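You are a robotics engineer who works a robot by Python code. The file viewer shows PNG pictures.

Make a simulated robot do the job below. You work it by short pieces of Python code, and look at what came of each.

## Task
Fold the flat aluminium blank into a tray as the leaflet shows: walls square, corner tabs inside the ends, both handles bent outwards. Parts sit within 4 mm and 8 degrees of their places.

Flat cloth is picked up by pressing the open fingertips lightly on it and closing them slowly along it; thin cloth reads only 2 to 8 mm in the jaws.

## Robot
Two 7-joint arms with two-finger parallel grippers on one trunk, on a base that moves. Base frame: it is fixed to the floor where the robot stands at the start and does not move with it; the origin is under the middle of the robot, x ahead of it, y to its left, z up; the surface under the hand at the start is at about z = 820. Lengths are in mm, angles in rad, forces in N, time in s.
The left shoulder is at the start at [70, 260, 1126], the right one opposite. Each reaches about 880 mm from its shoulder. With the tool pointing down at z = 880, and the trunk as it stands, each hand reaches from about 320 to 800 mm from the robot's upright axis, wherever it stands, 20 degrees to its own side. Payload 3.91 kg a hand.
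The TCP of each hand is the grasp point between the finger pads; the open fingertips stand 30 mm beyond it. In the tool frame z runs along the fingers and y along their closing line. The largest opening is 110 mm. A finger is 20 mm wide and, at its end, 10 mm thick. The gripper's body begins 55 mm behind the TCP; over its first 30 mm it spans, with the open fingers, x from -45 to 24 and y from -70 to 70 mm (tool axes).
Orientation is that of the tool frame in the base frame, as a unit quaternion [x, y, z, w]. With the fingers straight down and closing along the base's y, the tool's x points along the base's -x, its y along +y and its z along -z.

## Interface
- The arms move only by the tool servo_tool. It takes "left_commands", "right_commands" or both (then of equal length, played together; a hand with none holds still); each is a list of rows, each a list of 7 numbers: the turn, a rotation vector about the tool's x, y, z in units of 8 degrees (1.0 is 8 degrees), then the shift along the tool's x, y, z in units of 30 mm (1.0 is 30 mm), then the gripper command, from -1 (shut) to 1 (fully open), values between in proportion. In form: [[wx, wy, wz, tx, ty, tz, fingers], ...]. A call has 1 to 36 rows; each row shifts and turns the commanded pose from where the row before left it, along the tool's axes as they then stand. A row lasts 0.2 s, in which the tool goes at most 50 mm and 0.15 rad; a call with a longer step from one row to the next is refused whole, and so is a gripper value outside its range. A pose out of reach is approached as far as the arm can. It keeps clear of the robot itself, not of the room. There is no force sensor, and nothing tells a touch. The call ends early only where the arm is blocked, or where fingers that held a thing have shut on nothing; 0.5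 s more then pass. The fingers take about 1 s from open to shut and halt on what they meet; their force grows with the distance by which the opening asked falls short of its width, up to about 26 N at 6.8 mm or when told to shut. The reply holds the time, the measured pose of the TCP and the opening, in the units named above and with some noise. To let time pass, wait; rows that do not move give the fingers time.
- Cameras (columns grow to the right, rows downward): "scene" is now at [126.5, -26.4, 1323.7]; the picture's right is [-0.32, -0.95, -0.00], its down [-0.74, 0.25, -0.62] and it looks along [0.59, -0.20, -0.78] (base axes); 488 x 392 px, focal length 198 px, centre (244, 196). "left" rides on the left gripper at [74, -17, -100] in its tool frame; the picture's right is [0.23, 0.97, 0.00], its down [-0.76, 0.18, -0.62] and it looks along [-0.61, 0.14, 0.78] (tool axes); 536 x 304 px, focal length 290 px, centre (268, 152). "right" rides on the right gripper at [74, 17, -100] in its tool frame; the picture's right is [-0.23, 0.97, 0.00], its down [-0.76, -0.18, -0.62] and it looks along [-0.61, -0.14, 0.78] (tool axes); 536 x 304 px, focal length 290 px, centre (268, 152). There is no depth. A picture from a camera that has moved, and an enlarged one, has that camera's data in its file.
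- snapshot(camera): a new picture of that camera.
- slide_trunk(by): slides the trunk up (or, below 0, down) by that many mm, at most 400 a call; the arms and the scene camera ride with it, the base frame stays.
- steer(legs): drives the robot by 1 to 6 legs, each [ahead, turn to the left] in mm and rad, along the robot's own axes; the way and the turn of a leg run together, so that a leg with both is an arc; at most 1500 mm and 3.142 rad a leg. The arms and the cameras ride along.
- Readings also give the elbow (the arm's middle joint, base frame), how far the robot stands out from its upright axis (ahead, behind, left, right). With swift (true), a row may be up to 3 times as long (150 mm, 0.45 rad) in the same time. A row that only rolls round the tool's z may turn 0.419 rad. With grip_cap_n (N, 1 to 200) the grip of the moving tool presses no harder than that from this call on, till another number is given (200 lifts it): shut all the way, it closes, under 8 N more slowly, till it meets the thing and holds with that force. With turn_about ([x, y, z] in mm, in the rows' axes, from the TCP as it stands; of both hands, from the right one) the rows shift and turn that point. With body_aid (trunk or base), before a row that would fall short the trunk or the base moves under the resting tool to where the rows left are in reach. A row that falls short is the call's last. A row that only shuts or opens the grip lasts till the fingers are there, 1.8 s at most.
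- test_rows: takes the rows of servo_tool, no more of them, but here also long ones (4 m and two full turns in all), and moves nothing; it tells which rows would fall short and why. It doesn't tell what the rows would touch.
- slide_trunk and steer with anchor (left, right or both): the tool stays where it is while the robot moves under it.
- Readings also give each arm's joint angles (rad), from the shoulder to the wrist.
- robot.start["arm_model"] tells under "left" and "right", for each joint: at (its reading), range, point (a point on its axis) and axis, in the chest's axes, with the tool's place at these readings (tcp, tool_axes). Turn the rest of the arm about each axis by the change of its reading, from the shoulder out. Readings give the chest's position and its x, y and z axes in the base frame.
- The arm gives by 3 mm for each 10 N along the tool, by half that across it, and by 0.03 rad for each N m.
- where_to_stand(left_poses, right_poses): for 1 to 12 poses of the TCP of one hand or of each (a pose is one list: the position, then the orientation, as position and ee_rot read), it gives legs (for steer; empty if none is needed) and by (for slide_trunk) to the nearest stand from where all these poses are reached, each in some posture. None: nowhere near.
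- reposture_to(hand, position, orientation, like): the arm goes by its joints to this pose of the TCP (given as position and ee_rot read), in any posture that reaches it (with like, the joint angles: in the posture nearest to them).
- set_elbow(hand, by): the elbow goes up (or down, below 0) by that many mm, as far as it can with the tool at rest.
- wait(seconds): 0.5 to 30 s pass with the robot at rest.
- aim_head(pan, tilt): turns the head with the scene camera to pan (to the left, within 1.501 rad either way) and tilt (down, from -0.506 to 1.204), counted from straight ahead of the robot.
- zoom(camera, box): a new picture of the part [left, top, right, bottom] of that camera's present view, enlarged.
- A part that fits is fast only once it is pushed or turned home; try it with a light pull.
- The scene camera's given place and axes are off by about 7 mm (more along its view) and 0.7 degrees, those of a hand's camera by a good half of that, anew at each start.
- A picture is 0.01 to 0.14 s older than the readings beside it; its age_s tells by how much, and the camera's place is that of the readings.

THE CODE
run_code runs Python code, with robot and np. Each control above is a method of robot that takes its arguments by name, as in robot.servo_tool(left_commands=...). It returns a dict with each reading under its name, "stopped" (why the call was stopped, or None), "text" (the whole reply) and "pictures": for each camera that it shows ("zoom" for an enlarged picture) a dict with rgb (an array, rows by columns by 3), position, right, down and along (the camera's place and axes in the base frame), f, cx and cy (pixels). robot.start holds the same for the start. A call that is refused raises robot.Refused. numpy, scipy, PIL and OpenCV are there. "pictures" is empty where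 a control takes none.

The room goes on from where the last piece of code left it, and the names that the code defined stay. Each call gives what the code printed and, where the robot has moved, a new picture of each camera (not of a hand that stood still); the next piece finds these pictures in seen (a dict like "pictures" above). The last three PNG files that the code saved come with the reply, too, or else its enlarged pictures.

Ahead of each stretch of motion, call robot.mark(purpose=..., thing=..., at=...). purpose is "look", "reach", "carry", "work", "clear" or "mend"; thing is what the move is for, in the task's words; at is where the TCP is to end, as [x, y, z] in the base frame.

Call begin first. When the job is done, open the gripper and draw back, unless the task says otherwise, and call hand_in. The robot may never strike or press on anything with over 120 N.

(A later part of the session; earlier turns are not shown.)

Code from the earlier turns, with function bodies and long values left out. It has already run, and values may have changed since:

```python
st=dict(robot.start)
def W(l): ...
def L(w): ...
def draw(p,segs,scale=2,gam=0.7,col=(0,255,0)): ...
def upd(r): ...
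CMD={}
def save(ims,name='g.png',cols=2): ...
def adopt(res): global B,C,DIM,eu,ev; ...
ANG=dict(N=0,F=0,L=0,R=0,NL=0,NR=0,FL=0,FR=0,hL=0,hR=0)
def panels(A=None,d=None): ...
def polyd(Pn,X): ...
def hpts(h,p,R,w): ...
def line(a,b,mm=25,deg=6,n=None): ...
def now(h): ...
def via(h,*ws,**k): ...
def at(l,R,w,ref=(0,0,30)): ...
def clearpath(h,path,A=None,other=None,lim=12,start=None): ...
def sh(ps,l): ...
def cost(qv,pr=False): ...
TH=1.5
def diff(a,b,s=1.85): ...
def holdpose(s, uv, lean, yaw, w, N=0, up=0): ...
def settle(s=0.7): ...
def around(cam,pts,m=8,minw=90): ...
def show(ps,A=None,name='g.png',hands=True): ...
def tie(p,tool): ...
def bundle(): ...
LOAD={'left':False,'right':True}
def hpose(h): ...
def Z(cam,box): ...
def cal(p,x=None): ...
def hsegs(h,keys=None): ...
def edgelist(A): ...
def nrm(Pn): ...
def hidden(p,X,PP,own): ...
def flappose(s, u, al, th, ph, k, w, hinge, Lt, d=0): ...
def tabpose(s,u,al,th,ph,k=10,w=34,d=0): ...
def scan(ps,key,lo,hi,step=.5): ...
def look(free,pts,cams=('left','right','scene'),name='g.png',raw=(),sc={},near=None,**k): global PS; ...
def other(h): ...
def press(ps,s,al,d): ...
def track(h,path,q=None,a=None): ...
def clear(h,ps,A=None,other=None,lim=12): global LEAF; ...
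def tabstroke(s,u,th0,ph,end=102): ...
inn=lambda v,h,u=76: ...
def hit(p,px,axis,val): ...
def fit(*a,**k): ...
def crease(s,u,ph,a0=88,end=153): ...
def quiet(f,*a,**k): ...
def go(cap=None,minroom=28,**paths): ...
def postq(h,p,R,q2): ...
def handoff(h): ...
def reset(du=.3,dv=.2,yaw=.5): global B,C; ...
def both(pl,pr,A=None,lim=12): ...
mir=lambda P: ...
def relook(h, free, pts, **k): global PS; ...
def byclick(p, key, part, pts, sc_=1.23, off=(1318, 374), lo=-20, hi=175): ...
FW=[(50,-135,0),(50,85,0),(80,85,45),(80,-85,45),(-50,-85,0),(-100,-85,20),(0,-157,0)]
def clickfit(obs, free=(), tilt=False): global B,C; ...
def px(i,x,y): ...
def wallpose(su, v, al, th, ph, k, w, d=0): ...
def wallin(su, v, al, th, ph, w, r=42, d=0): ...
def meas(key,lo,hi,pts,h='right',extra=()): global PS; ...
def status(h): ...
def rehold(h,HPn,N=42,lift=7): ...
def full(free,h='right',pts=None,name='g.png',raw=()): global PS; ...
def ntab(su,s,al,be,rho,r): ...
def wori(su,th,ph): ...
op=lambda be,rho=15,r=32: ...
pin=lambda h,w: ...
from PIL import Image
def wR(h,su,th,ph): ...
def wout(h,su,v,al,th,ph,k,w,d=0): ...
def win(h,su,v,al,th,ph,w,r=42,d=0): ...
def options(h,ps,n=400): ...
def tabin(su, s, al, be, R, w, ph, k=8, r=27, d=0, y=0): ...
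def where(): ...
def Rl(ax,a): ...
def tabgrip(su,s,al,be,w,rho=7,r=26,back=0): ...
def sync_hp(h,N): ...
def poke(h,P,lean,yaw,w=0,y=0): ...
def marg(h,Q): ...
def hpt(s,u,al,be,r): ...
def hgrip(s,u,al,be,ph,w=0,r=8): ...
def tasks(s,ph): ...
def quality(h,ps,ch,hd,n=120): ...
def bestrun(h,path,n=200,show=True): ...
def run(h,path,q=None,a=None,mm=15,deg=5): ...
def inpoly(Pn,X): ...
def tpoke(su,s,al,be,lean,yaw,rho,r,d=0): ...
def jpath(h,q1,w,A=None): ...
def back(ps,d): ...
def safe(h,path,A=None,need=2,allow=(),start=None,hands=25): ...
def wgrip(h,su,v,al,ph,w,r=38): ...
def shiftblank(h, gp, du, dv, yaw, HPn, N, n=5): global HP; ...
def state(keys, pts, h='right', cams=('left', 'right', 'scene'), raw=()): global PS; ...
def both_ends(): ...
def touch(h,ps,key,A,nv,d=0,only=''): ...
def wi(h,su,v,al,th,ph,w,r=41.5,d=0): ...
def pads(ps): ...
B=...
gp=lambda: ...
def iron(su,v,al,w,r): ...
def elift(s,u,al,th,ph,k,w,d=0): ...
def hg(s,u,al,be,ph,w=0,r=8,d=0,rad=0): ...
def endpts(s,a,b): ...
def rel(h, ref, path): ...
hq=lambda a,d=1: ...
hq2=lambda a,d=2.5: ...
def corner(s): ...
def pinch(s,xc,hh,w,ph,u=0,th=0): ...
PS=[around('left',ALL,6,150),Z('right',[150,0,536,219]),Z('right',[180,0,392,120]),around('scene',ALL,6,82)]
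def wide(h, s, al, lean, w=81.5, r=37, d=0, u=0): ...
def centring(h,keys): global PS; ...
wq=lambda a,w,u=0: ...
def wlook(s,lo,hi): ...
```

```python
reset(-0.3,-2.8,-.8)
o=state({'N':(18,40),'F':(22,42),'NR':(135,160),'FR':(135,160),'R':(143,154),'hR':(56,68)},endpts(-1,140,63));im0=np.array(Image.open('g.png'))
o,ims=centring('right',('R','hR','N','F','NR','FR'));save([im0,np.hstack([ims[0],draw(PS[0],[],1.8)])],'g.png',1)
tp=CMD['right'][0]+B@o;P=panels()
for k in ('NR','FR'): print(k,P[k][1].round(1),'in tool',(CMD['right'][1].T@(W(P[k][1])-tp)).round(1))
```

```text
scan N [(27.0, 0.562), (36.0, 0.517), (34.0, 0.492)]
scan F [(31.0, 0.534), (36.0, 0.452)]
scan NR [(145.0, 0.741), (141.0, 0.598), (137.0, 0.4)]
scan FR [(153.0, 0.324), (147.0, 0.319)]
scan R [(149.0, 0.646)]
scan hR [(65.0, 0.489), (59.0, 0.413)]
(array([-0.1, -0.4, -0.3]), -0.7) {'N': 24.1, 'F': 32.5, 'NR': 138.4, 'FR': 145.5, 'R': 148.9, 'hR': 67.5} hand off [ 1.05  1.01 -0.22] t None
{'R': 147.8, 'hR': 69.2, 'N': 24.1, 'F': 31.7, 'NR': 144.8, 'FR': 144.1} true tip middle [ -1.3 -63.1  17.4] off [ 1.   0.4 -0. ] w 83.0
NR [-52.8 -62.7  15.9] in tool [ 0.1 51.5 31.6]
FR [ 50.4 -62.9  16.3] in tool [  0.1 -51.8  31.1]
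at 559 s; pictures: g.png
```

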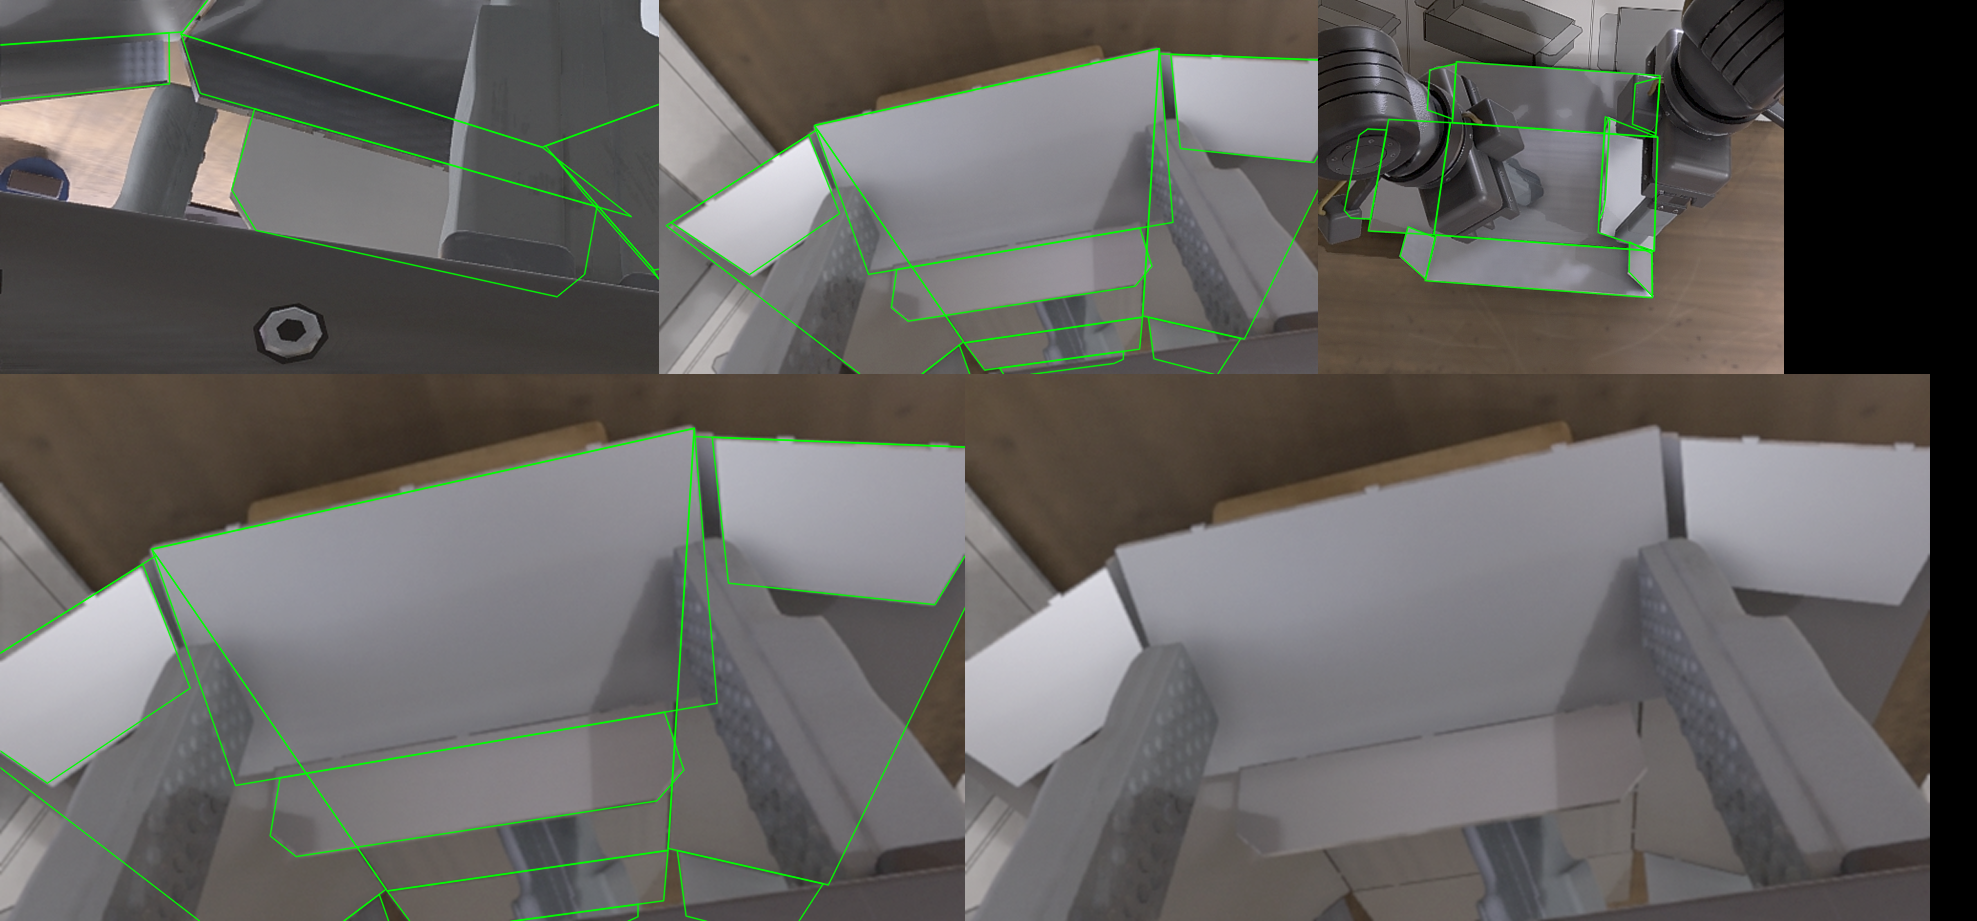

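```python
def pivot(ps,pt,ax,deg,w=None):
    T=B@Rl(ax,deg)@B.T;c_=W(pt);return (c_+T@(ps[0]-c_),T@ps[1],ps[2] if w is None else w)
lead=L(tp+CMD['right'][1]@[-9.5,0,30]);print(lead)
pR=[sh(pivot(now('right'),lead,'x',d_),(d_/15*1.2,0,0)) for d_ in (4,8,12,15)]
print([np.degrees(np.arctan2(*(B.T@ps[1][:,2])[1:]*[1,-1])).round(1) for ps in pR])
robot.mark(purpose='mend',thing='right corner tabs: get them back inside the end wall',at=pR[-1][0].tolist())
go(right=pR)
def mlook(Rr=(140,156),Nr=(10,55),Fr=(10,55),Tr=(130,172)):
    o=state({'N':Nr,'F':Fr,'NR':Tr,'FR':Tr,'R':Rr},endpts(-1,140,63));im0=np.array(Image.open('g.png'));P=panels()
    ims=[draw(around(c_,P[k][1:2],0,w_),[],1.23) for c_,k,w_ in (('left','NR',90),('right','NR',130),('right','FR',130))];save([im0,np.hstack([i[:370] for i in ims])],'g.png',1);print('w',st['right_gripper_width'])
    tp=CMD['right'][0]+B@o;print('tip',L(tp+30*CMD['right'][1][:,2]).round(1))
    for k in ('NR','FR'): print(k,P[k][1].round(1),'in tool',(CMD['right'][1].T@(W(P[k][1])-tp)).round(1))
mlook()
```

```text
[ -1.33 -54.05  20.16]
[np.float64(21.0), np.float64(25.0), np.float64(29.0), np.float64(32.0)]
scan N [(29.0, 0.648), (43.0, 0.34), (47.0, 0.337)]
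scan F [(31.0, 0.599), (50.0, 0.243), (53.0, 0.232)]
scan NR [(145.0, 0.79), (148.0, 0.677), (163.0, 0.407)]
scan FR [(149.0, 0.81), (163.0, 0.501), (171.0, 0.472)]
scan R [(147.0, 0.569), (144.0, 0.55)]
(array([-0.9, -1.7, -0.3]), -0.5) {'N': 28.5, 'F': 31.5, 'NR': 145.4, 'FR': 149.6, 'R': 146.7} hand off [0.35 0.78 1.62] t None
w 84.3
tip [ -0.2 -60.4  16.6]
NR [-51.6 -62.6  15.9] in tool [ 2.3 51.4 29.4]
FR [ 51.5 -61.6  14.7] in tool [  2.  -51.7  31.1]
at 560 s; pictures: scene, right, g.png
```

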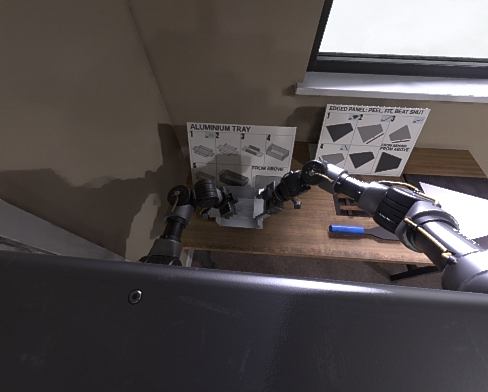

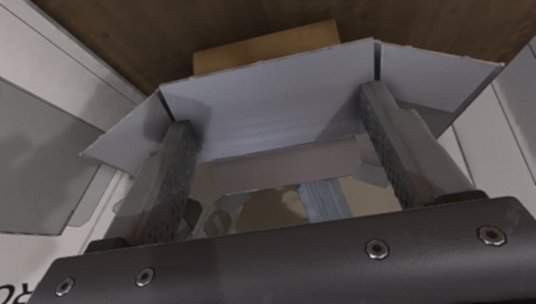

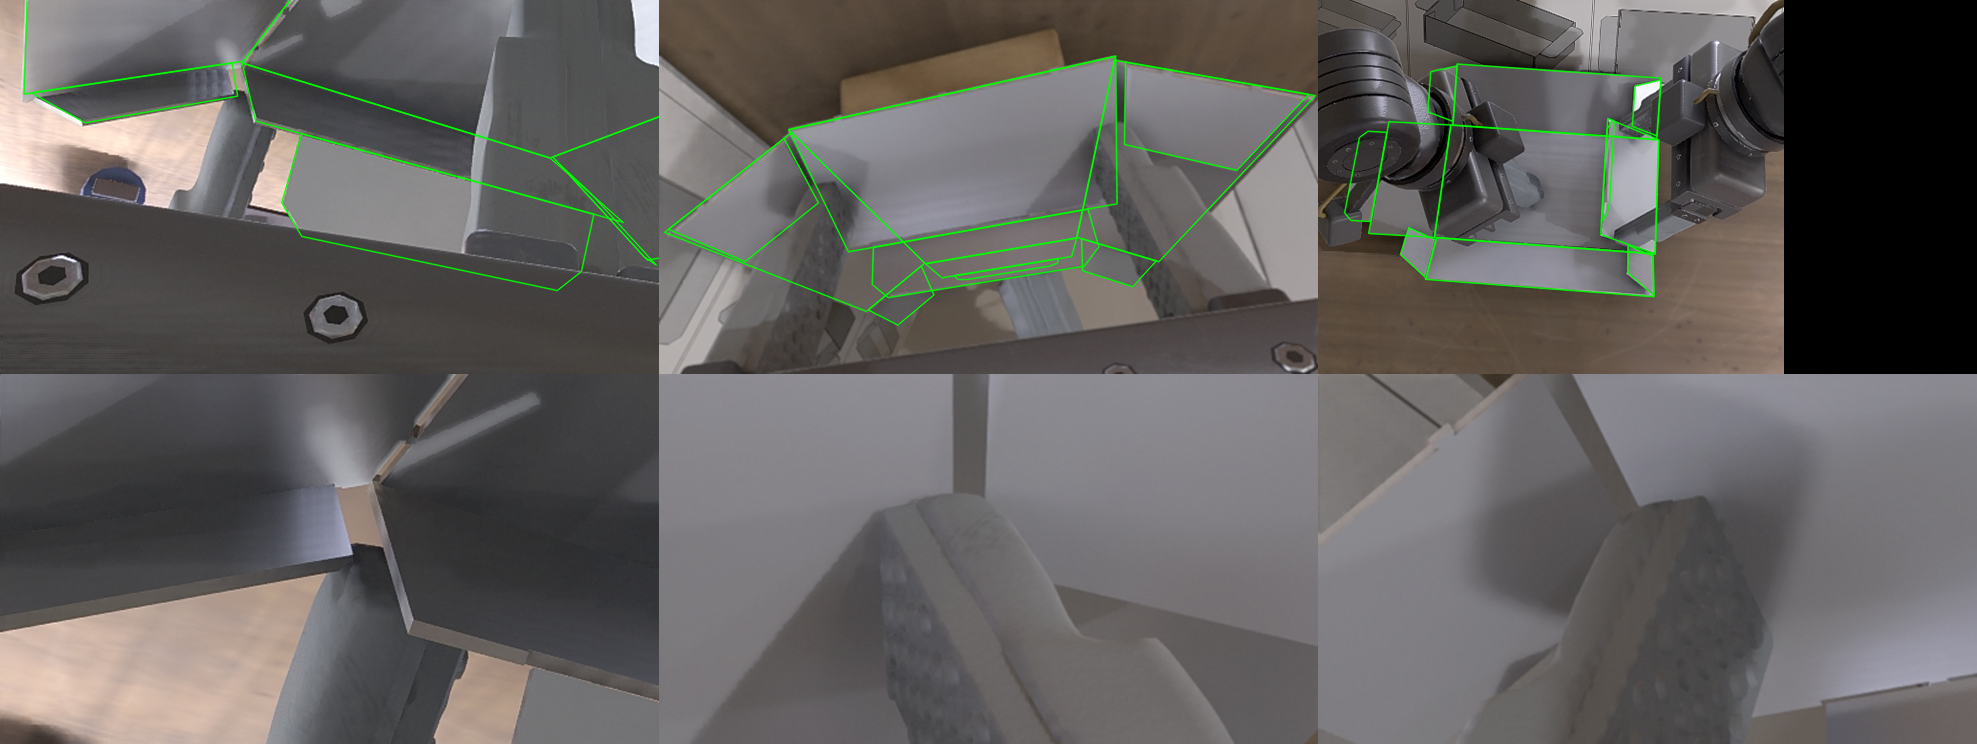

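```python
go(right=[(*CMD['right'],95)])
mlook(Nr=(5,55),Fr=(5,55))
```

```text
scan N [(22.0, 0.696), (33.0, 0.408), (35.0, 0.396)]
scan F [(28.0, 0.301), (35.0, 0.25), (19.0, 0.233)]
scan NR [(150.0, 0.766), (163.0, 0.405), (169.0, 0.374)]
scan FR [(166.0, 0.523), (161.0, 0.515), (137.0, 0.274)]
scan R [(148.0, 0.598)]
(array([-0.2, -0.7, -0.3]), -0.6) {'N': 18.9, 'F': 24.7, 'NR': 144.6, 'FR': 156.1, 'R': 149.4} hand off [2.62 1.59 0.72] t None
w 93.9
tip [  1.4 -60.6  15.7]
NR [-54.3 -62.8  15.6] in tool [ 2.  55.7 28.9]
FR [ 54.3 -60.4  12.1] in tool [  1.7 -52.9  33.2]
at 561 s; pictures: scene, right, g.png
```

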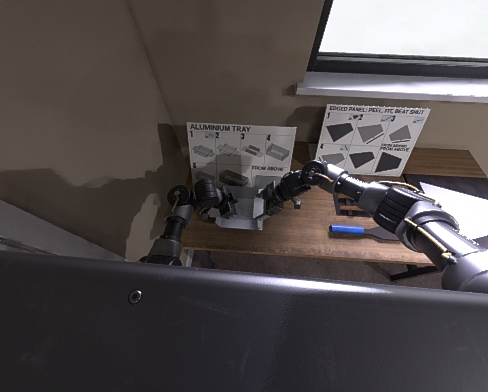

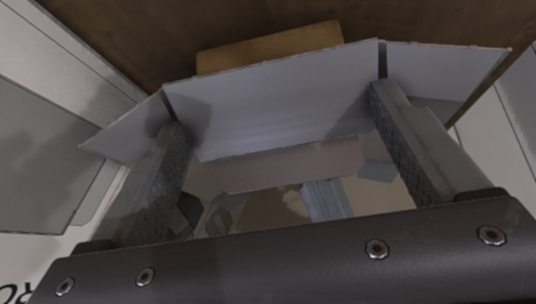

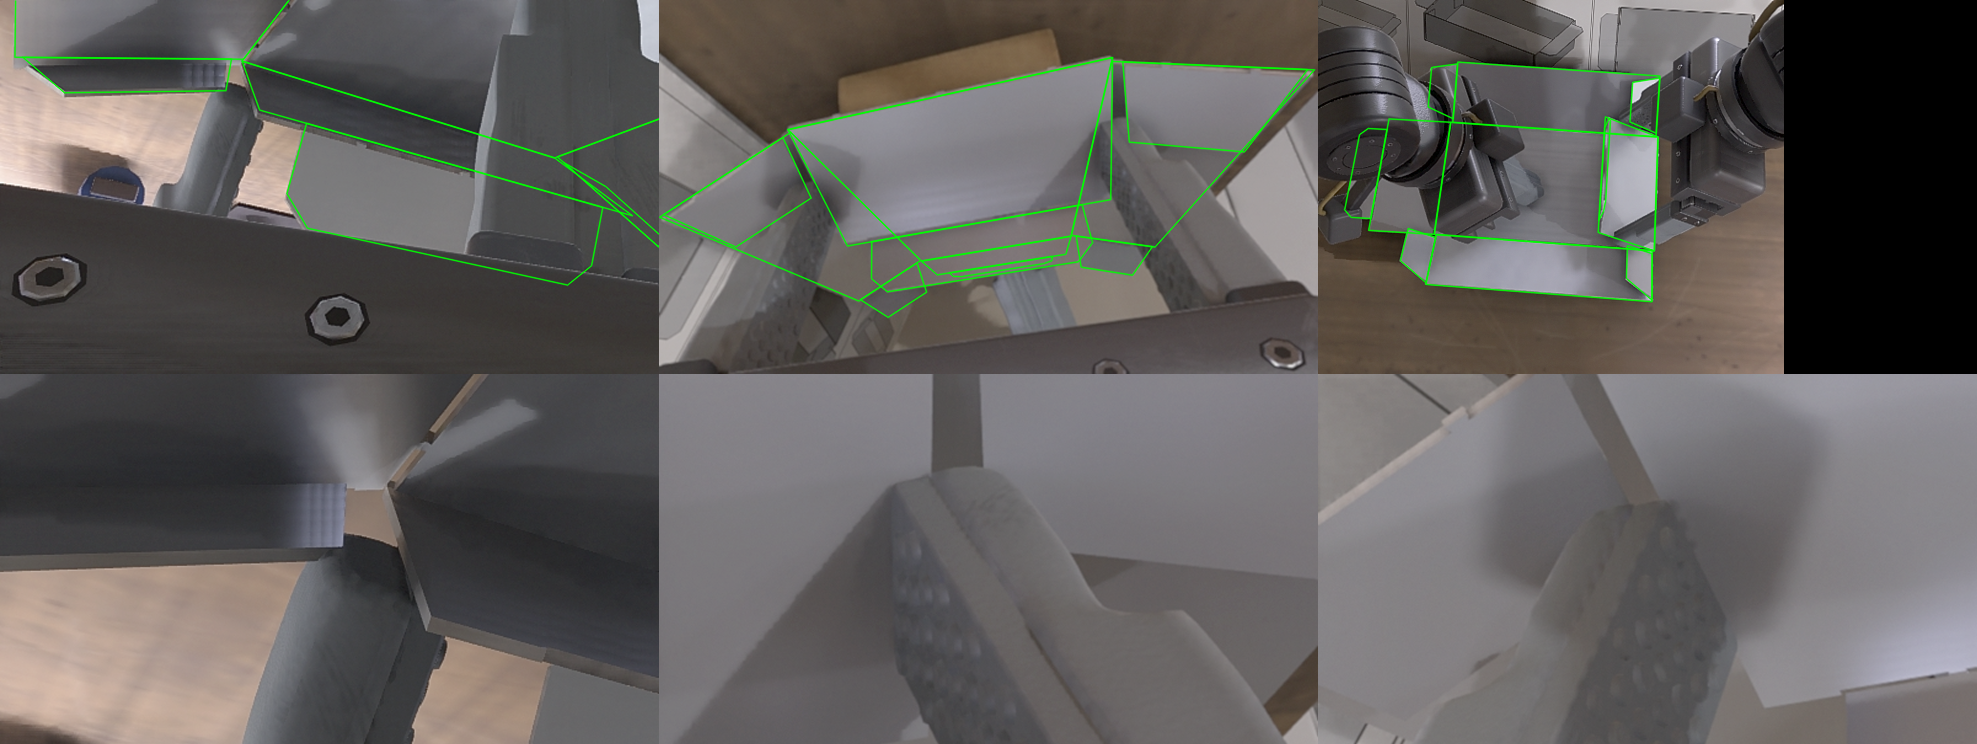

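```python
go(right=[sh((*CMD['right'],99),(-.8,0,0)),sh((*CMD['right'],104),(-.8,0,0))])
o=state({'N':(2,35),'F':(2,35),'NR':(130,172),'FR':(130,172),'R':(60,100)},endpts(-1,90,63),raw=('left','right','scene'));print(st['right_gripper_width'])
```

```text
scan N [(21.0, 0.686), (11.0, 0.36), (30.0, 0.359)]
scan F [(34.0, 0.31), (30.0, 0.307), (5.0, 0.192)]
scan NR [(154.0, 0.74), (169.0, 0.345), (132.0, 0.344)]
scan FR [(169.0, 0.349), (156.0, 0.243), (150.0, 0.238)]
scan R [(96.0, 0.214), (87.0, 0.155), (89.0, 0.132)]
(array([ 0.7, -1.2, -0.3]), -0.7) {'N': 19.0, 'F': 28.2, 'NR': 153.2, 'FR': 164.0, 'R': 105.0} hand off [ 4.09 -0.01  1.87] t None
103.4
at 563 s; pictures: scene, right, g.png
```

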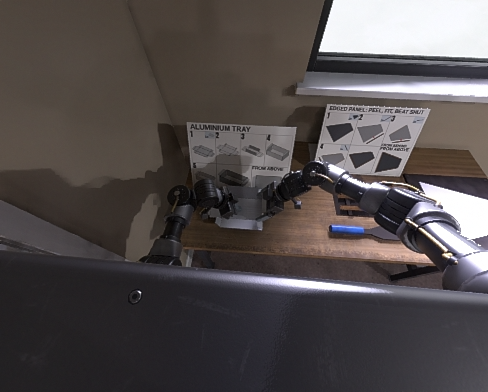

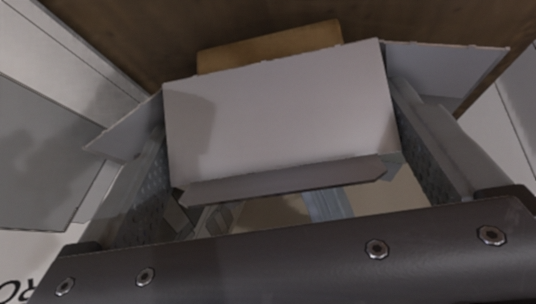

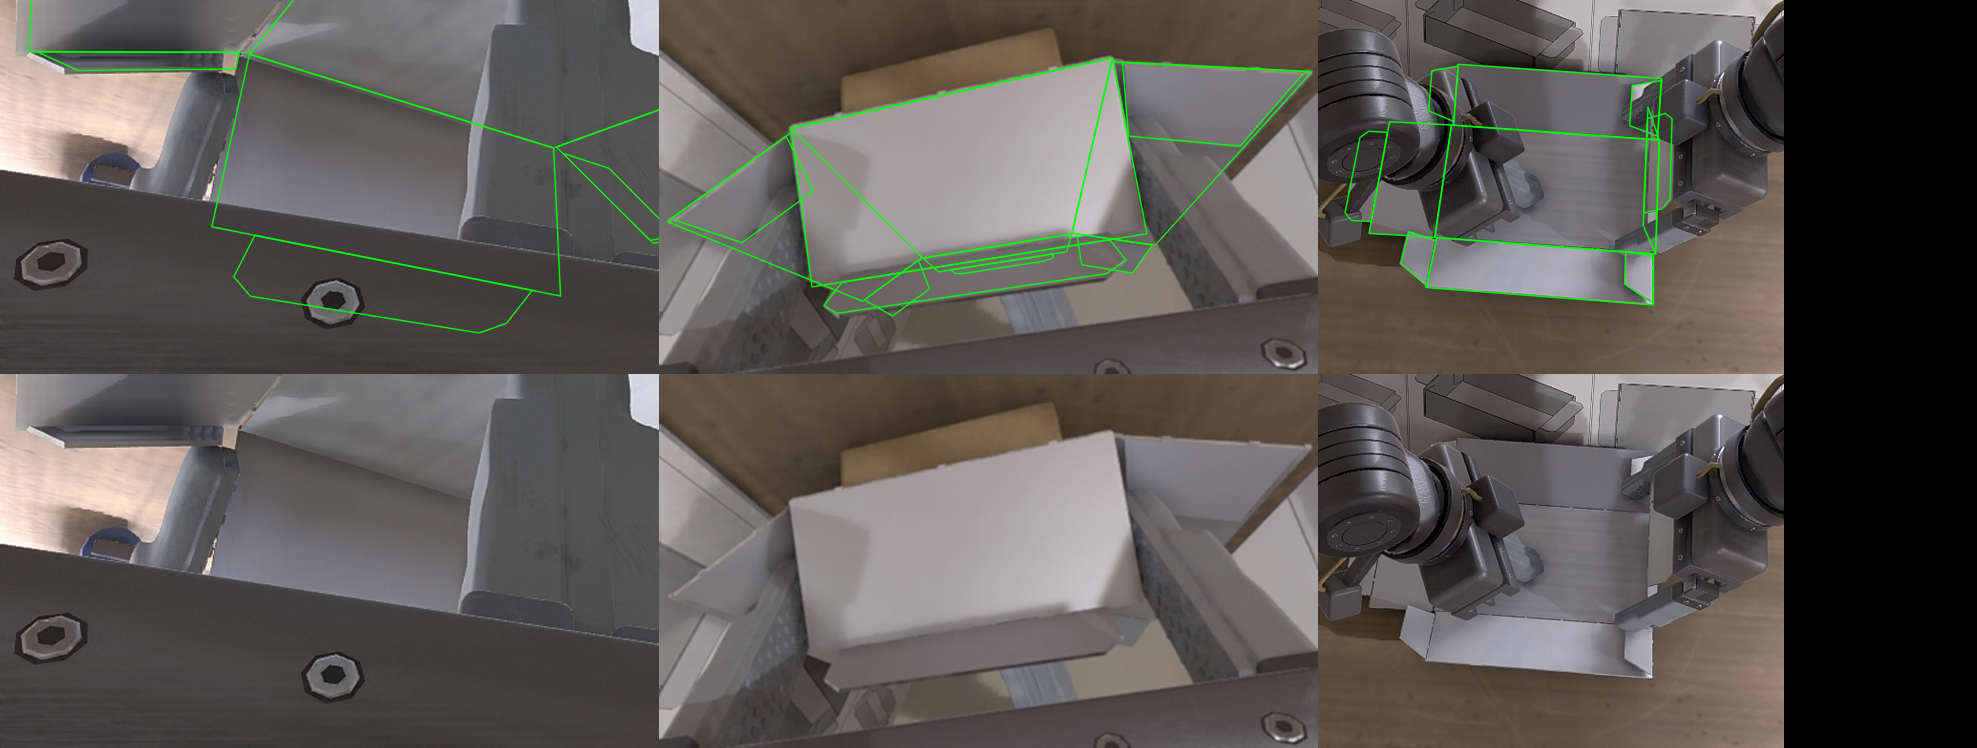

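```python
tp=CMD['right'][0]+B@o;mid=L(tp+CMD['right'][1]@[2,0,30]);print(mid)
pR=[sh(pivot(now('right'),mid,'x',-d_,108),(-2.2,0,0)) for d_ in (0,7,14,21)]
go(right=pR)
o=state({'N':(10,40),'F':(10,40),'NR':(135,172),'FR':(135,172),'R':(80,108)},endpts(-1,90,63),raw=('left','right','scene'));print(st['right_gripper_width'])
tr=(CMD['right'][0]+B@o,CMD['right'][1],70);print(L(tr[0]+30*tr[1][:,2]),clear('right',tr,None,other('right')))
```

```text
[  1.24 -63.49  15.83]
scan N [(21.0, 0.809), (30.0, 0.336), (33.0, 0.313)]
scan F [(27.0, 0.476), (29.0, 0.472), (35.0, 0.429)]
scan NR [(156.0, 0.89), (159.0, 0.869)]
scan FR [(160.0, 0.169)]
scan R [(97.0, 0.273), (95.0, 0.206), (101.0, 0.156)]
(array([ 0.5, -1.6, -0.3]), -0.5) {'N': 21.2, 'F': 32.3, 'NR': 158.0, 'FR': 166.0, 'R': 97.6} hand off [2.42 0.99 1.54] t None
108.1
[ -2.55 -60.72  16.  ] {'tip+1:NR': 8.5, 'tip+1:R': 1.9, 'tip+1:hR': 7.5, 'fin+1:R': -0.5, 'fin+1:hR': -0.3, 'tip-1:R': 1.7, 'tip-1:hR': 7.5, 'fin-1:R': -0.7, 'fin-1:hR': -0.4}
at 564 s; pictures: scene, right, g.png
```

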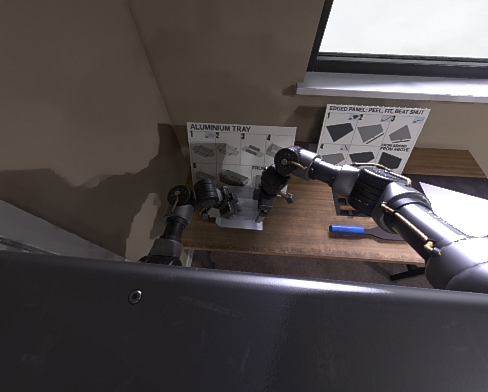

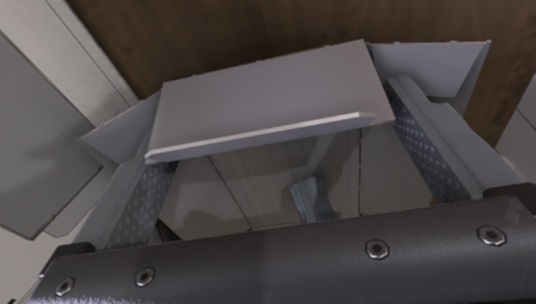

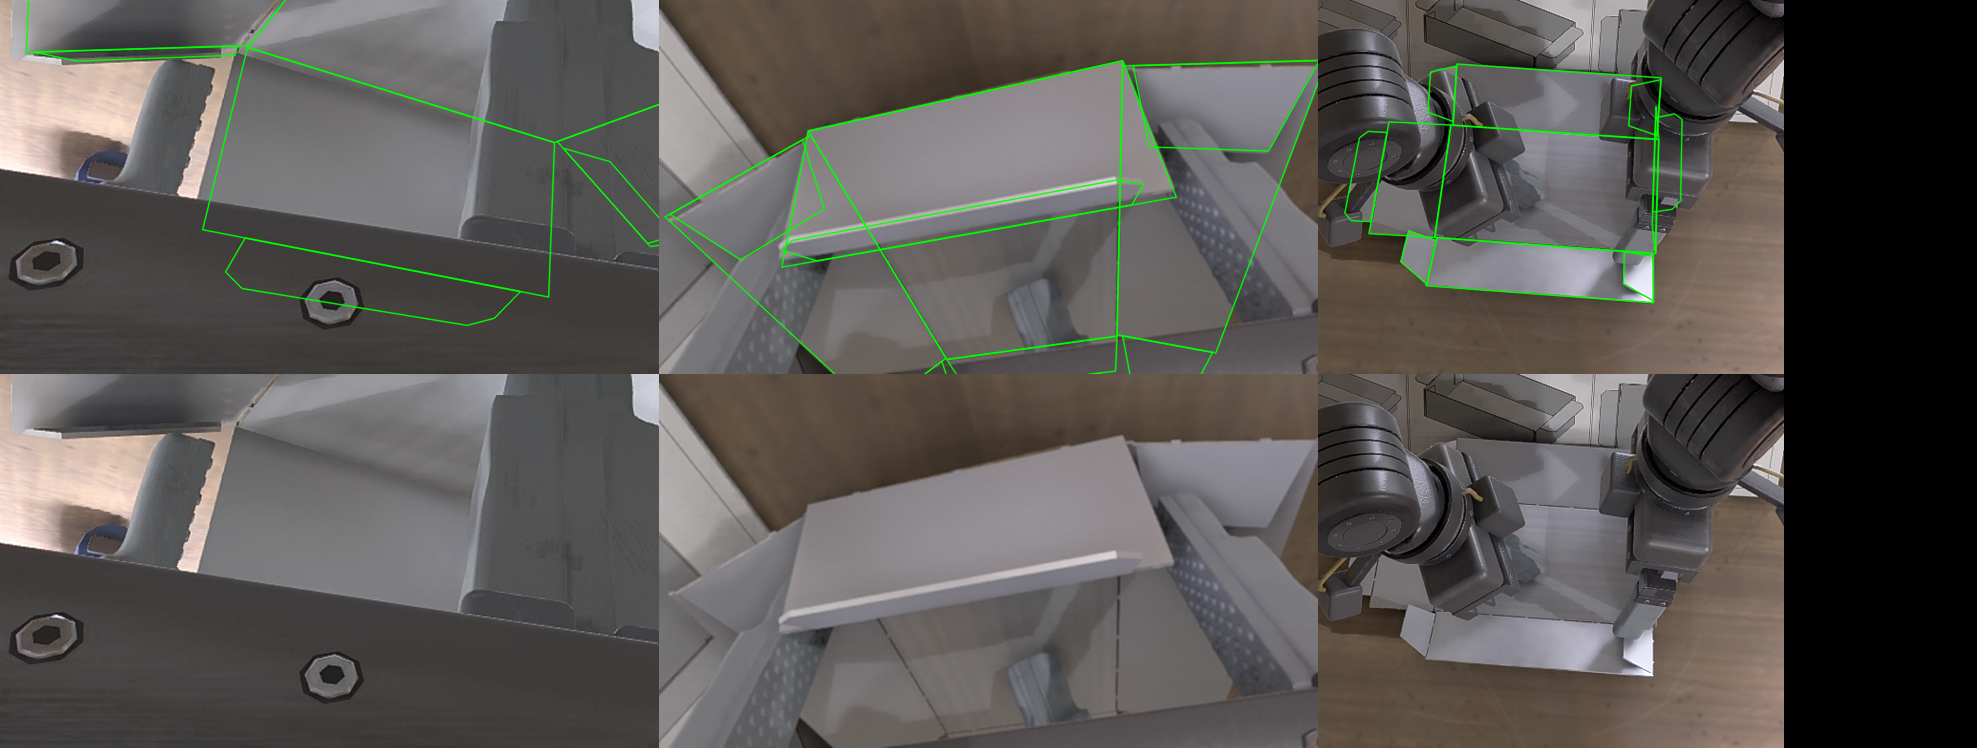

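```python
CMD['right']=(CMD['right'][0]+B@(o*[.8,.6,0]),CMD['right'][1])
mid=L(CMD['right'][0]+CMD['right'][1]@[2,0,30])
a1=sh(pivot(now('right'),mid,'x',-6),(1.5,3,0))
tr=(a1[0],a1[1],70);c_=clear('right',sh(tr,(0,0,1.5)),None,other('right'));print(c_);assert min(v for k,v in c_.items() if k.endswith(':R'))>2
pR=[a1,a1]+[sh((a1[0],a1[1],w),(0,0,z)) for w,z in ((101,.5),(94,1),(87,2),(80,3),(72,4),(62,6),(50,8),(40,10))]
go(right=pR);LOAD['right']=False
o=state({'N':(35,72),'F':(35,72),'NR':(88,125),'FR':(88,125),'R':(84,102)},endpts(-1,90,63),raw=('left','right','scene'));print(st['right_gripper_width'])
```

```text
{'tip+1:NR': 9.1, 'tip+1:R': 7.0, 'tip+1:hR': 9.0, 'fin+1:R': 5.6, 'fin+1:hR': 5.6, 'tip-1:R': 6.9, 'tip-1:hR': 8.9, 'fin-1:R': 5.4, 'fin-1:hR': 5.4, 'bump:other': 38}
scan N [(42.0, 0.613), (70.0, 0.296), (68.0, 0.293)]
scan F [(48.0, 0.522), (60.0, 0.224), (62.0, 0.224)]
scan NR [(98.0, 0.502), (104.0, 0.485), (93.0, 0.419)]
scan FR [(105.0, 0.171), (91.0, 0.168), (107.0, 0.163)]
scan R [(95.0, 0.562), (99.0, 0.324), (85.0, 0.253)]
(array([ 0.4, -2.3, -0.3]), -0.8) {'N': 42.5, 'F': 52.2, 'NR': 100.8, 'FR': 101.4, 'R': 96.9} hand off [0.03 0.17 0.91] t None
39.6
at 568 s; pictures: scene, right, g.png
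```

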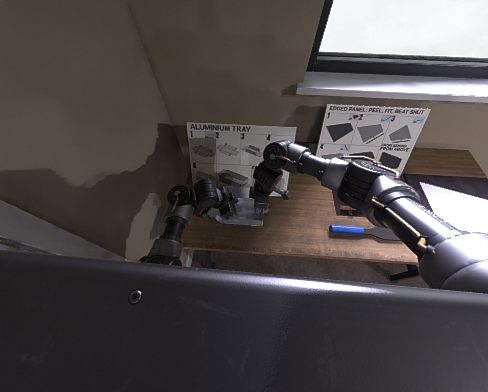

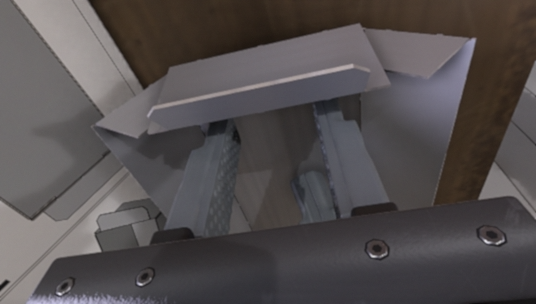

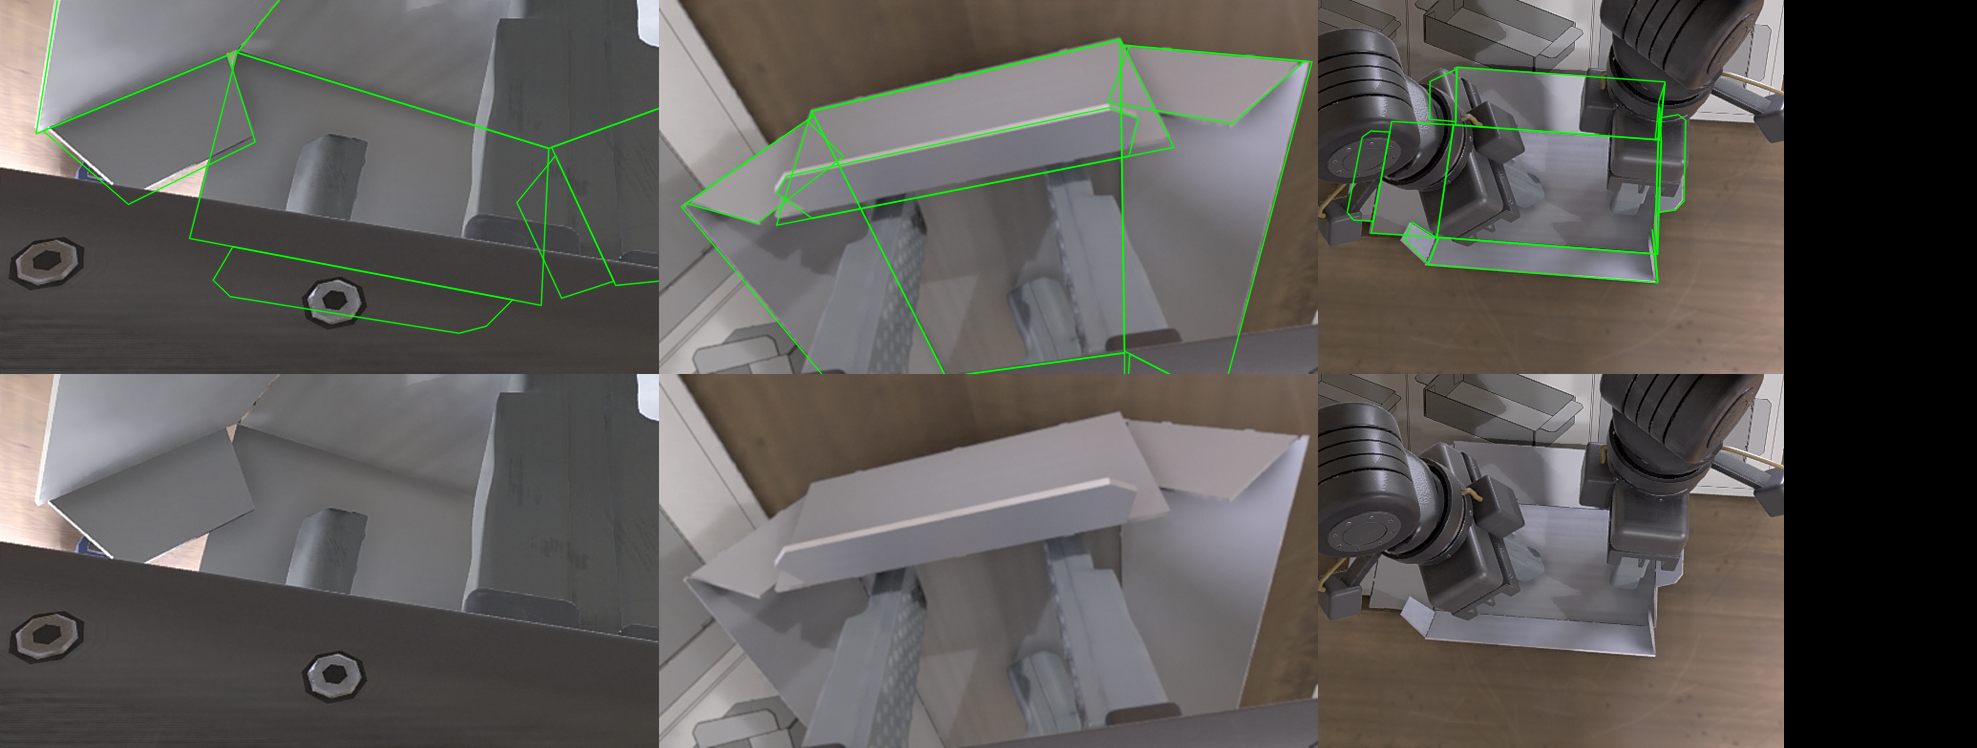

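```python
CMD['right']=(CMD['right'][0]+B@(.6*o),CMD['right'][1]);ANG['F']=51
e1=at((0,-68,30),wR('right',1,0,12),30);e2=at((0,-86,32),wR('right',1,0,18),24);e3=at((4,-76,40),wR('right',1,0,18),20);e4=at((14,-78,62),wR('right',1,0,17),20)
def loose(su,v,al,th,ph,w,r,d=0):
    # outer pad on the long wall, its lowest corner r from the hinge (or as deep below the edge)
    c_=9.5*np.sin(np.radians(ph));return wout('right',su,v,al,th,ph,DIM[2]-DIM[0]-r-c_,w,d)
s0=sh(loose(1,-104,56,0,15,20,31),(3,0,0));sh0=back(s0,30)
sqS=((-104,56,0,20,31,-2,100),(-95,57,0,19,31,-1,100),(-88,60,0,18,31,0,112),(-81,65,0,17,31,0,128),(-73,71,0,16,31,.5,142),(-66,78,0,14,31,1,150),(-64,88,0,14,31,1.5,150),(-64,98,-3,14,31,2,151),(-64,108,-6,14,31,3,152),(-64,117,-8,14,31,3.5,154),(-64,125,-8,14,31,4,156),(-64,132,-8,14,31,4,158),(-64,138,-4,20,31,4,163),(-64,145,2,25,31,4.5,168),(-64,153,8,25,31,5,173),(-64,160,10,25,31,5,176))
def needb(ps,al,su):
    # how far the inner finger folds the tab
    k='NF'[su>0];X=np.vstack([v for kk_,v in hpts('right',*ps).items() if kk_[:3] in('tip','fin')])
    for b in range(178,90,-2):
        if polyd(panels({k:al,k+'R':b})[k+'R'],X).min()<TH/2: return b
    return None
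for v,a,th,w,r,d,b in sqS:
    ps=loose(1,v,a,th,15,w,r,min(d,0));print(v,a,needb(ps,a,1),pads(ps),{k:x for k,x in clear('right',ps,{'F':a,'FR':b,'R':73},other('right'),lim=10).items() if not k.endswith('FR')})
print(run('right',[e1,e2,e3,e4,sh0]+[loose(1,v,a,th,15,w,r,d) for v,a,th,w,r,d,b in sqS]))
```

```text
-104 56 None [[59.8, -113.2, 20.2], [79.8, -113.2, 20.2]] {'tip+1:R': 0.6, 'tip+1:hR': 9.3, 'fin+1:R': 4.4, 'fin+1:hR': 4.3}
-95 57 None [[59.2, -104.2, 21.3], [78.2, -104.2, 21.3]] {'tip+1:F': 6.6, 'tip+1:R': -0.7, 'tip+1:hR': 8.7, 'fin+1:R': 2.9, 'fin+1:hR': 3.7, 'tip-1:F': 5.9}
-88 60 120 [[57.2, -97.2, 23.2], [75.2, -97.2, 23.2]] {'tip+1:F': 6.7, 'tip+1:R': -0.7, 'tip+1:hR': 6.7, 'fin+1:R': 3.0, 'fin+1:hR': 2.3, 'tip-1:F': -0.0}
-81 65 144 [[54.4, -90.2, 25.3], [71.4, -90.2, 25.3]] {'tip+1:F': 6.9, 'tip+1:R': 0.6, 'tip+1:hR': 4.4, 'fin+1:R': 3.7, 'fin+1:hR': 3.7, 'tip-1:F': -0.1}
-73 71 154 [[50.6, -82.2, 27.3], [66.6, -82.2, 27.3]] {'tip+1:F': 7.5, 'tip+1:R': 8.8, 'tip+1:hR': 9.7, 'tip-1:F': -0.0, 'fin-1:F': 9.0}
-66 78 156 [[46.8, -75.2, 29.0], [60.8, -75.2, 29.0]] {'tip+1:F': 8.3, 'tip-1:F': -0.0, 'fin-1:F': 7.5}
-64 88 150 [[38.2, -73.2, 30.2], [52.2, -73.2, 30.2]] {'tip-1:F': 0.0, 'fin-1:F': 7.6}
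-64 98 150 [[32.2, -73.2, 29.3], [46.2, -73.2, 30.1]] {'tip-1:F': -0.0, 'fin-1:F': 8.0}
-64 108 152 [[27.0, -73.2, 27.5], [40.9, -73.2, 29.0]] {'tip+1:F': 8.7, 'tip-1:F': -0.0, 'fin-1:F': 9.3}
-64 117 156 [[22.5, -73.2, 25.3], [36.3, -73.2, 27.2]] {'tip+1:F': 6.5, 'tip-1:F': -0.0}
-64 125 158 [[18.7, -73.2, 23.1], [32.6, -73.2, 25.1]] {'tip+1:F': 4.1, 'tip-1:F': -0.1}
-64 132 160 [[15.7, -73.2, 20.8], [29.6, -73.2, 22.8]] {'tip+1:F': 2.2, 'tip-1:F': -0.1}
-64 138 None [[7.3, -73.2, 19.2], [27.2, -73.2, 20.6]] {'tip+1:F': 5.8, 'tip-1:F': -0.1}
-64 145 None [[-0.2, -73.2, 18.5], [24.8, -73.2, 17.6]] {'tip+1:F': 8.2, 'tip-1:F': -0.1}
-64 153 None [[-2.3, -73.2, 17.5], [22.5, -73.2, 14.0]] {'tip+1:F': 6.4, 'tip-1:F': -0.1}
-64 160 None [[-3.8, -73.2, 14.9], [20.9, -73.2, 10.6]] {'tip+1:F': 5.8, 'tip-1:base': 8.7, 'tip-1:F': -0.1}
(0.2, 200, array([ 1.  ,  0.08, -1.4 ,  0.89, -1.24, -0.19,  0.69]))
at 568 s; pictures: none, as the robot has not moved
```

```python
sqS=((-101,51,0,15,39,-2.5,100),(-93,51,0,15,39,-2,100),(-86,51,0,15,39,-1,115),(-79,52,0,15,39,0,135),(-71,55,0,15,38,.5,148),(-65,62,0,15,36,1,152),(-64,71,0,15,34,1,152),(-64,80,0,15,32.5,1,150),(-64,89,0,15,31.5,1.5,150),(-64,98,-3,15,31,2,151),(-64,108,-6,15,31,3,152),(-64,117,-8,15,30.5,3.5,154),(-64,125,-8,15,30,4,156),(-64,132,-8,15,30,4,158))
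for v,a,th,w,r,d,b in sqS:
    ps=loose(1,v,a,th,15,w,r,min(d,0));print(v,a,needb(ps,a,1),{k:x for k,x in clear('right',ps,{'F':a,'FR':b,'R':73},other('right'),lim=8).items() if not k.endswith('FR')},clear('right',ps,lim=30).get('body:leaf'))
s0=loose(1,-101,51,0,15,15,39,-3);sh0=back(s0,30)
p1=via('right',e1,e2,mm=8,deg=4)
robot.mark(purpose='mend',thing='right end wall: lean it out so the long walls can be creased again',at=e2[0].tolist())
go(right=p1);upd(robot.wait(seconds=.8))
e5=at((45,-90,66),wR('right',1,0,15),15)
p2=[e3]+line(e3,e4,n=2)+line(e4,e5,n=2)+line(e5,sh0,n=2)+line(sh0,back(s0,14),n=2)
safe('right',p2,{'R':75},start=e3,need=3)
robot.mark(purpose='mend',thing='far long wall: crease it again',at=s0[0].tolist())
go(right=p2)
o=state({'R':(66,90),'F':(45,56),'FR':(92,108),'hR':(58,70)},endpts(-1,75,63),raw=('right',))
```

```text
-101 51 None {'tip+1:R': 8.0} 18.7
-93 51 None {'tip+1:F': 4.7, 'tip+1:R': 7.6, 'fin+1:R': 7.2, 'tip-1:F': 2.8} 19.1
-86 51 138 {'tip+1:F': 4.6, 'tip+1:R': 6.8, 'fin+1:R': 5.8, 'tip-1:F': 0.6} 20.0
-79 52 152 {'tip+1:F': 4.7, 'tip+1:R': 6.5, 'fin+1:R': 6.4, 'tip-1:F': -0.2} 21.7
-71 55 160 {'tip+1:F': 4.1, 'tip-1:F': -0.1} 23.7
-65 62 162 {'tip+1:F': 5.3, 'tip-1:F': -0.1} 28.6
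-64 71 158 {'tip+1:F': 7.6, 'tip-1:F': -0.0} None
-64 80 152 {'tip-1:F': -0.0} None
-64 89 146 {'tip-1:F': -0.0} None
-64 98 146 {'tip-1:F': -0.0} None
-64 108 150 {'tip-1:F': -0.0} None
-64 117 152 {'tip+1:F': 7.3, 'tip-1:F': -0.0} None
-64 125 156 {'tip+1:F': 4.7, 'tip-1:F': -0.1} None
-64 132 158 {'tip+1:F': 2.7, 'tip-1:F': -0.1} None
right {'tip+1:R': 6.9, 'tip+1:hR': 6.9, 'tip-1:R': 6.9, 'tip-1:hR': 6.9}
scan R [(75.0, 0.382), (84.0, 0.196)]
scan F [(47.0, 0.525)]
scan FR [(105.0, 0.306), (95.0, 0.286)]
scan hR [(65.0, 0.545), (62.0, 0.462), (69.0, 0.45)]
(array([ 2.8, -2. , -0.3]), -0.9) {'R': 73.5, 'F': 52.3, 'FR': 101.7, 'hR': 60.5} hand off [-0.03  0.15  0.26] t None
at 573 s; pictures: scene, right, g.png
```

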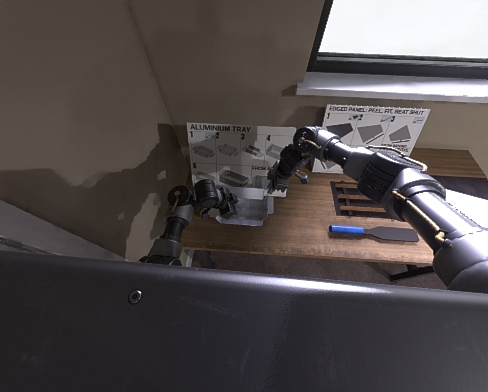

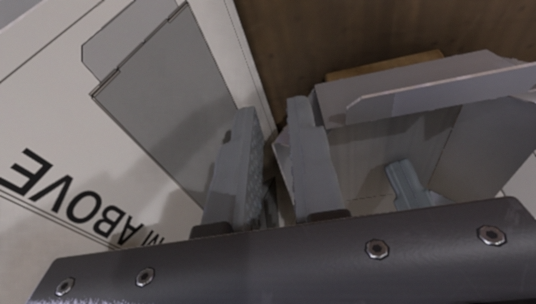

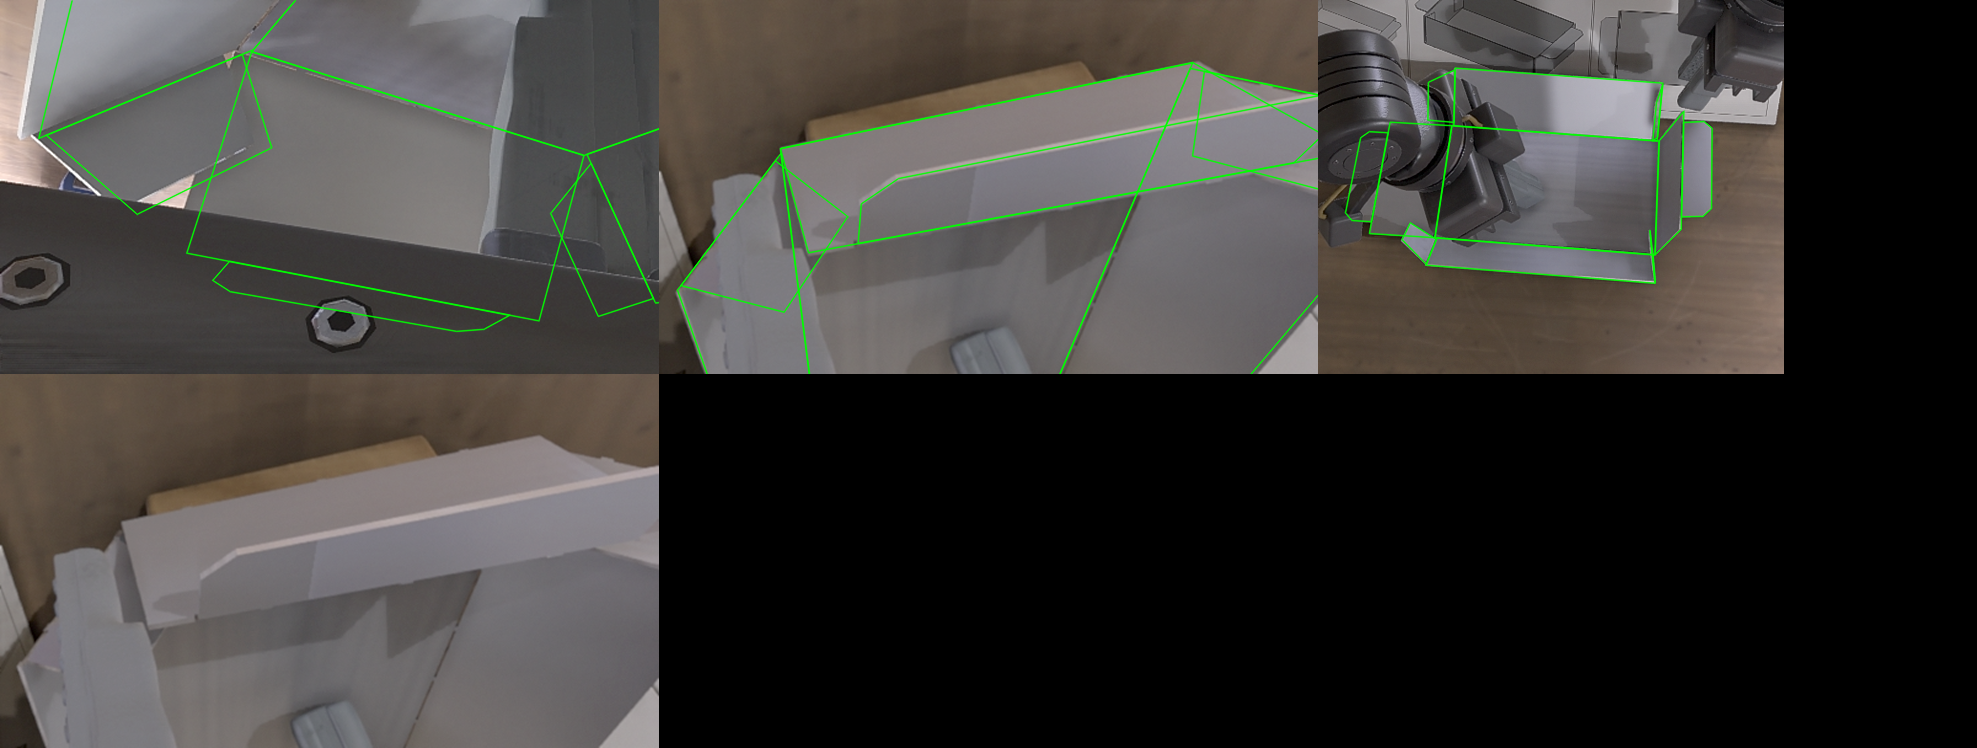

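```python
o,ims=centring('right',('R','hR','F'));CMD['right']=(CMD['right'][0]+B@(.7*o),CMD['right'][1]);a0=round(ANG['F'])
sqS=((-93,a0,0,16,39,-3),(-86,a0,0,16,39,-2),(-80,a0,0,16,39,-.5),(-74,56,0,16,38,.5),(-68,63,0,16,36,1),(-65,72,0,16,34,1),(-64,81,0,16,32.5,1),(-64,90,0,16,31.5,1.5))
s0=loose(1,-101,a0,0,15,16,39,-3.5);pR=via('right',s0,n=2);safe('right',pR,need=3)
go(right=pR+[loose(1,v,a,th,15,w,r,d) for v,a,th,w,r,d in sqS],left=via('left',sh(now('left'),(0,-1.3,-5)),n=3));LOAD['right']=True
o=state({'F':(78,98),'FR':(125,165)},FW,raw=('left','right','scene'))
```

```text
{'R': 72.8, 'hR': 59.4, 'F': 52.0} true tip middle [  74.  -105.    40.7] off [-0.1 -0.1 -0.1] w 14.7
right {'tip+1:R': 6.6, 'tip+1:F': 9.4, 'tip+1:FR': 8.9, 'fin+1:R': 8.6}
scan F [(93.0, 0.585), (87.0, 0.276), (81.0, 0.271)]
scan FR [(137.0, 0.168), (150.0, 0.114), (159.0, 0.09)]
(array([ 0.6, -1.6, -0.3]), -1.0) {'F': 91.8, 'FR': 142.6} hand off [-1.77 -0.08  1.58] t None
at 575 s; pictures: scene, right, g.png
```

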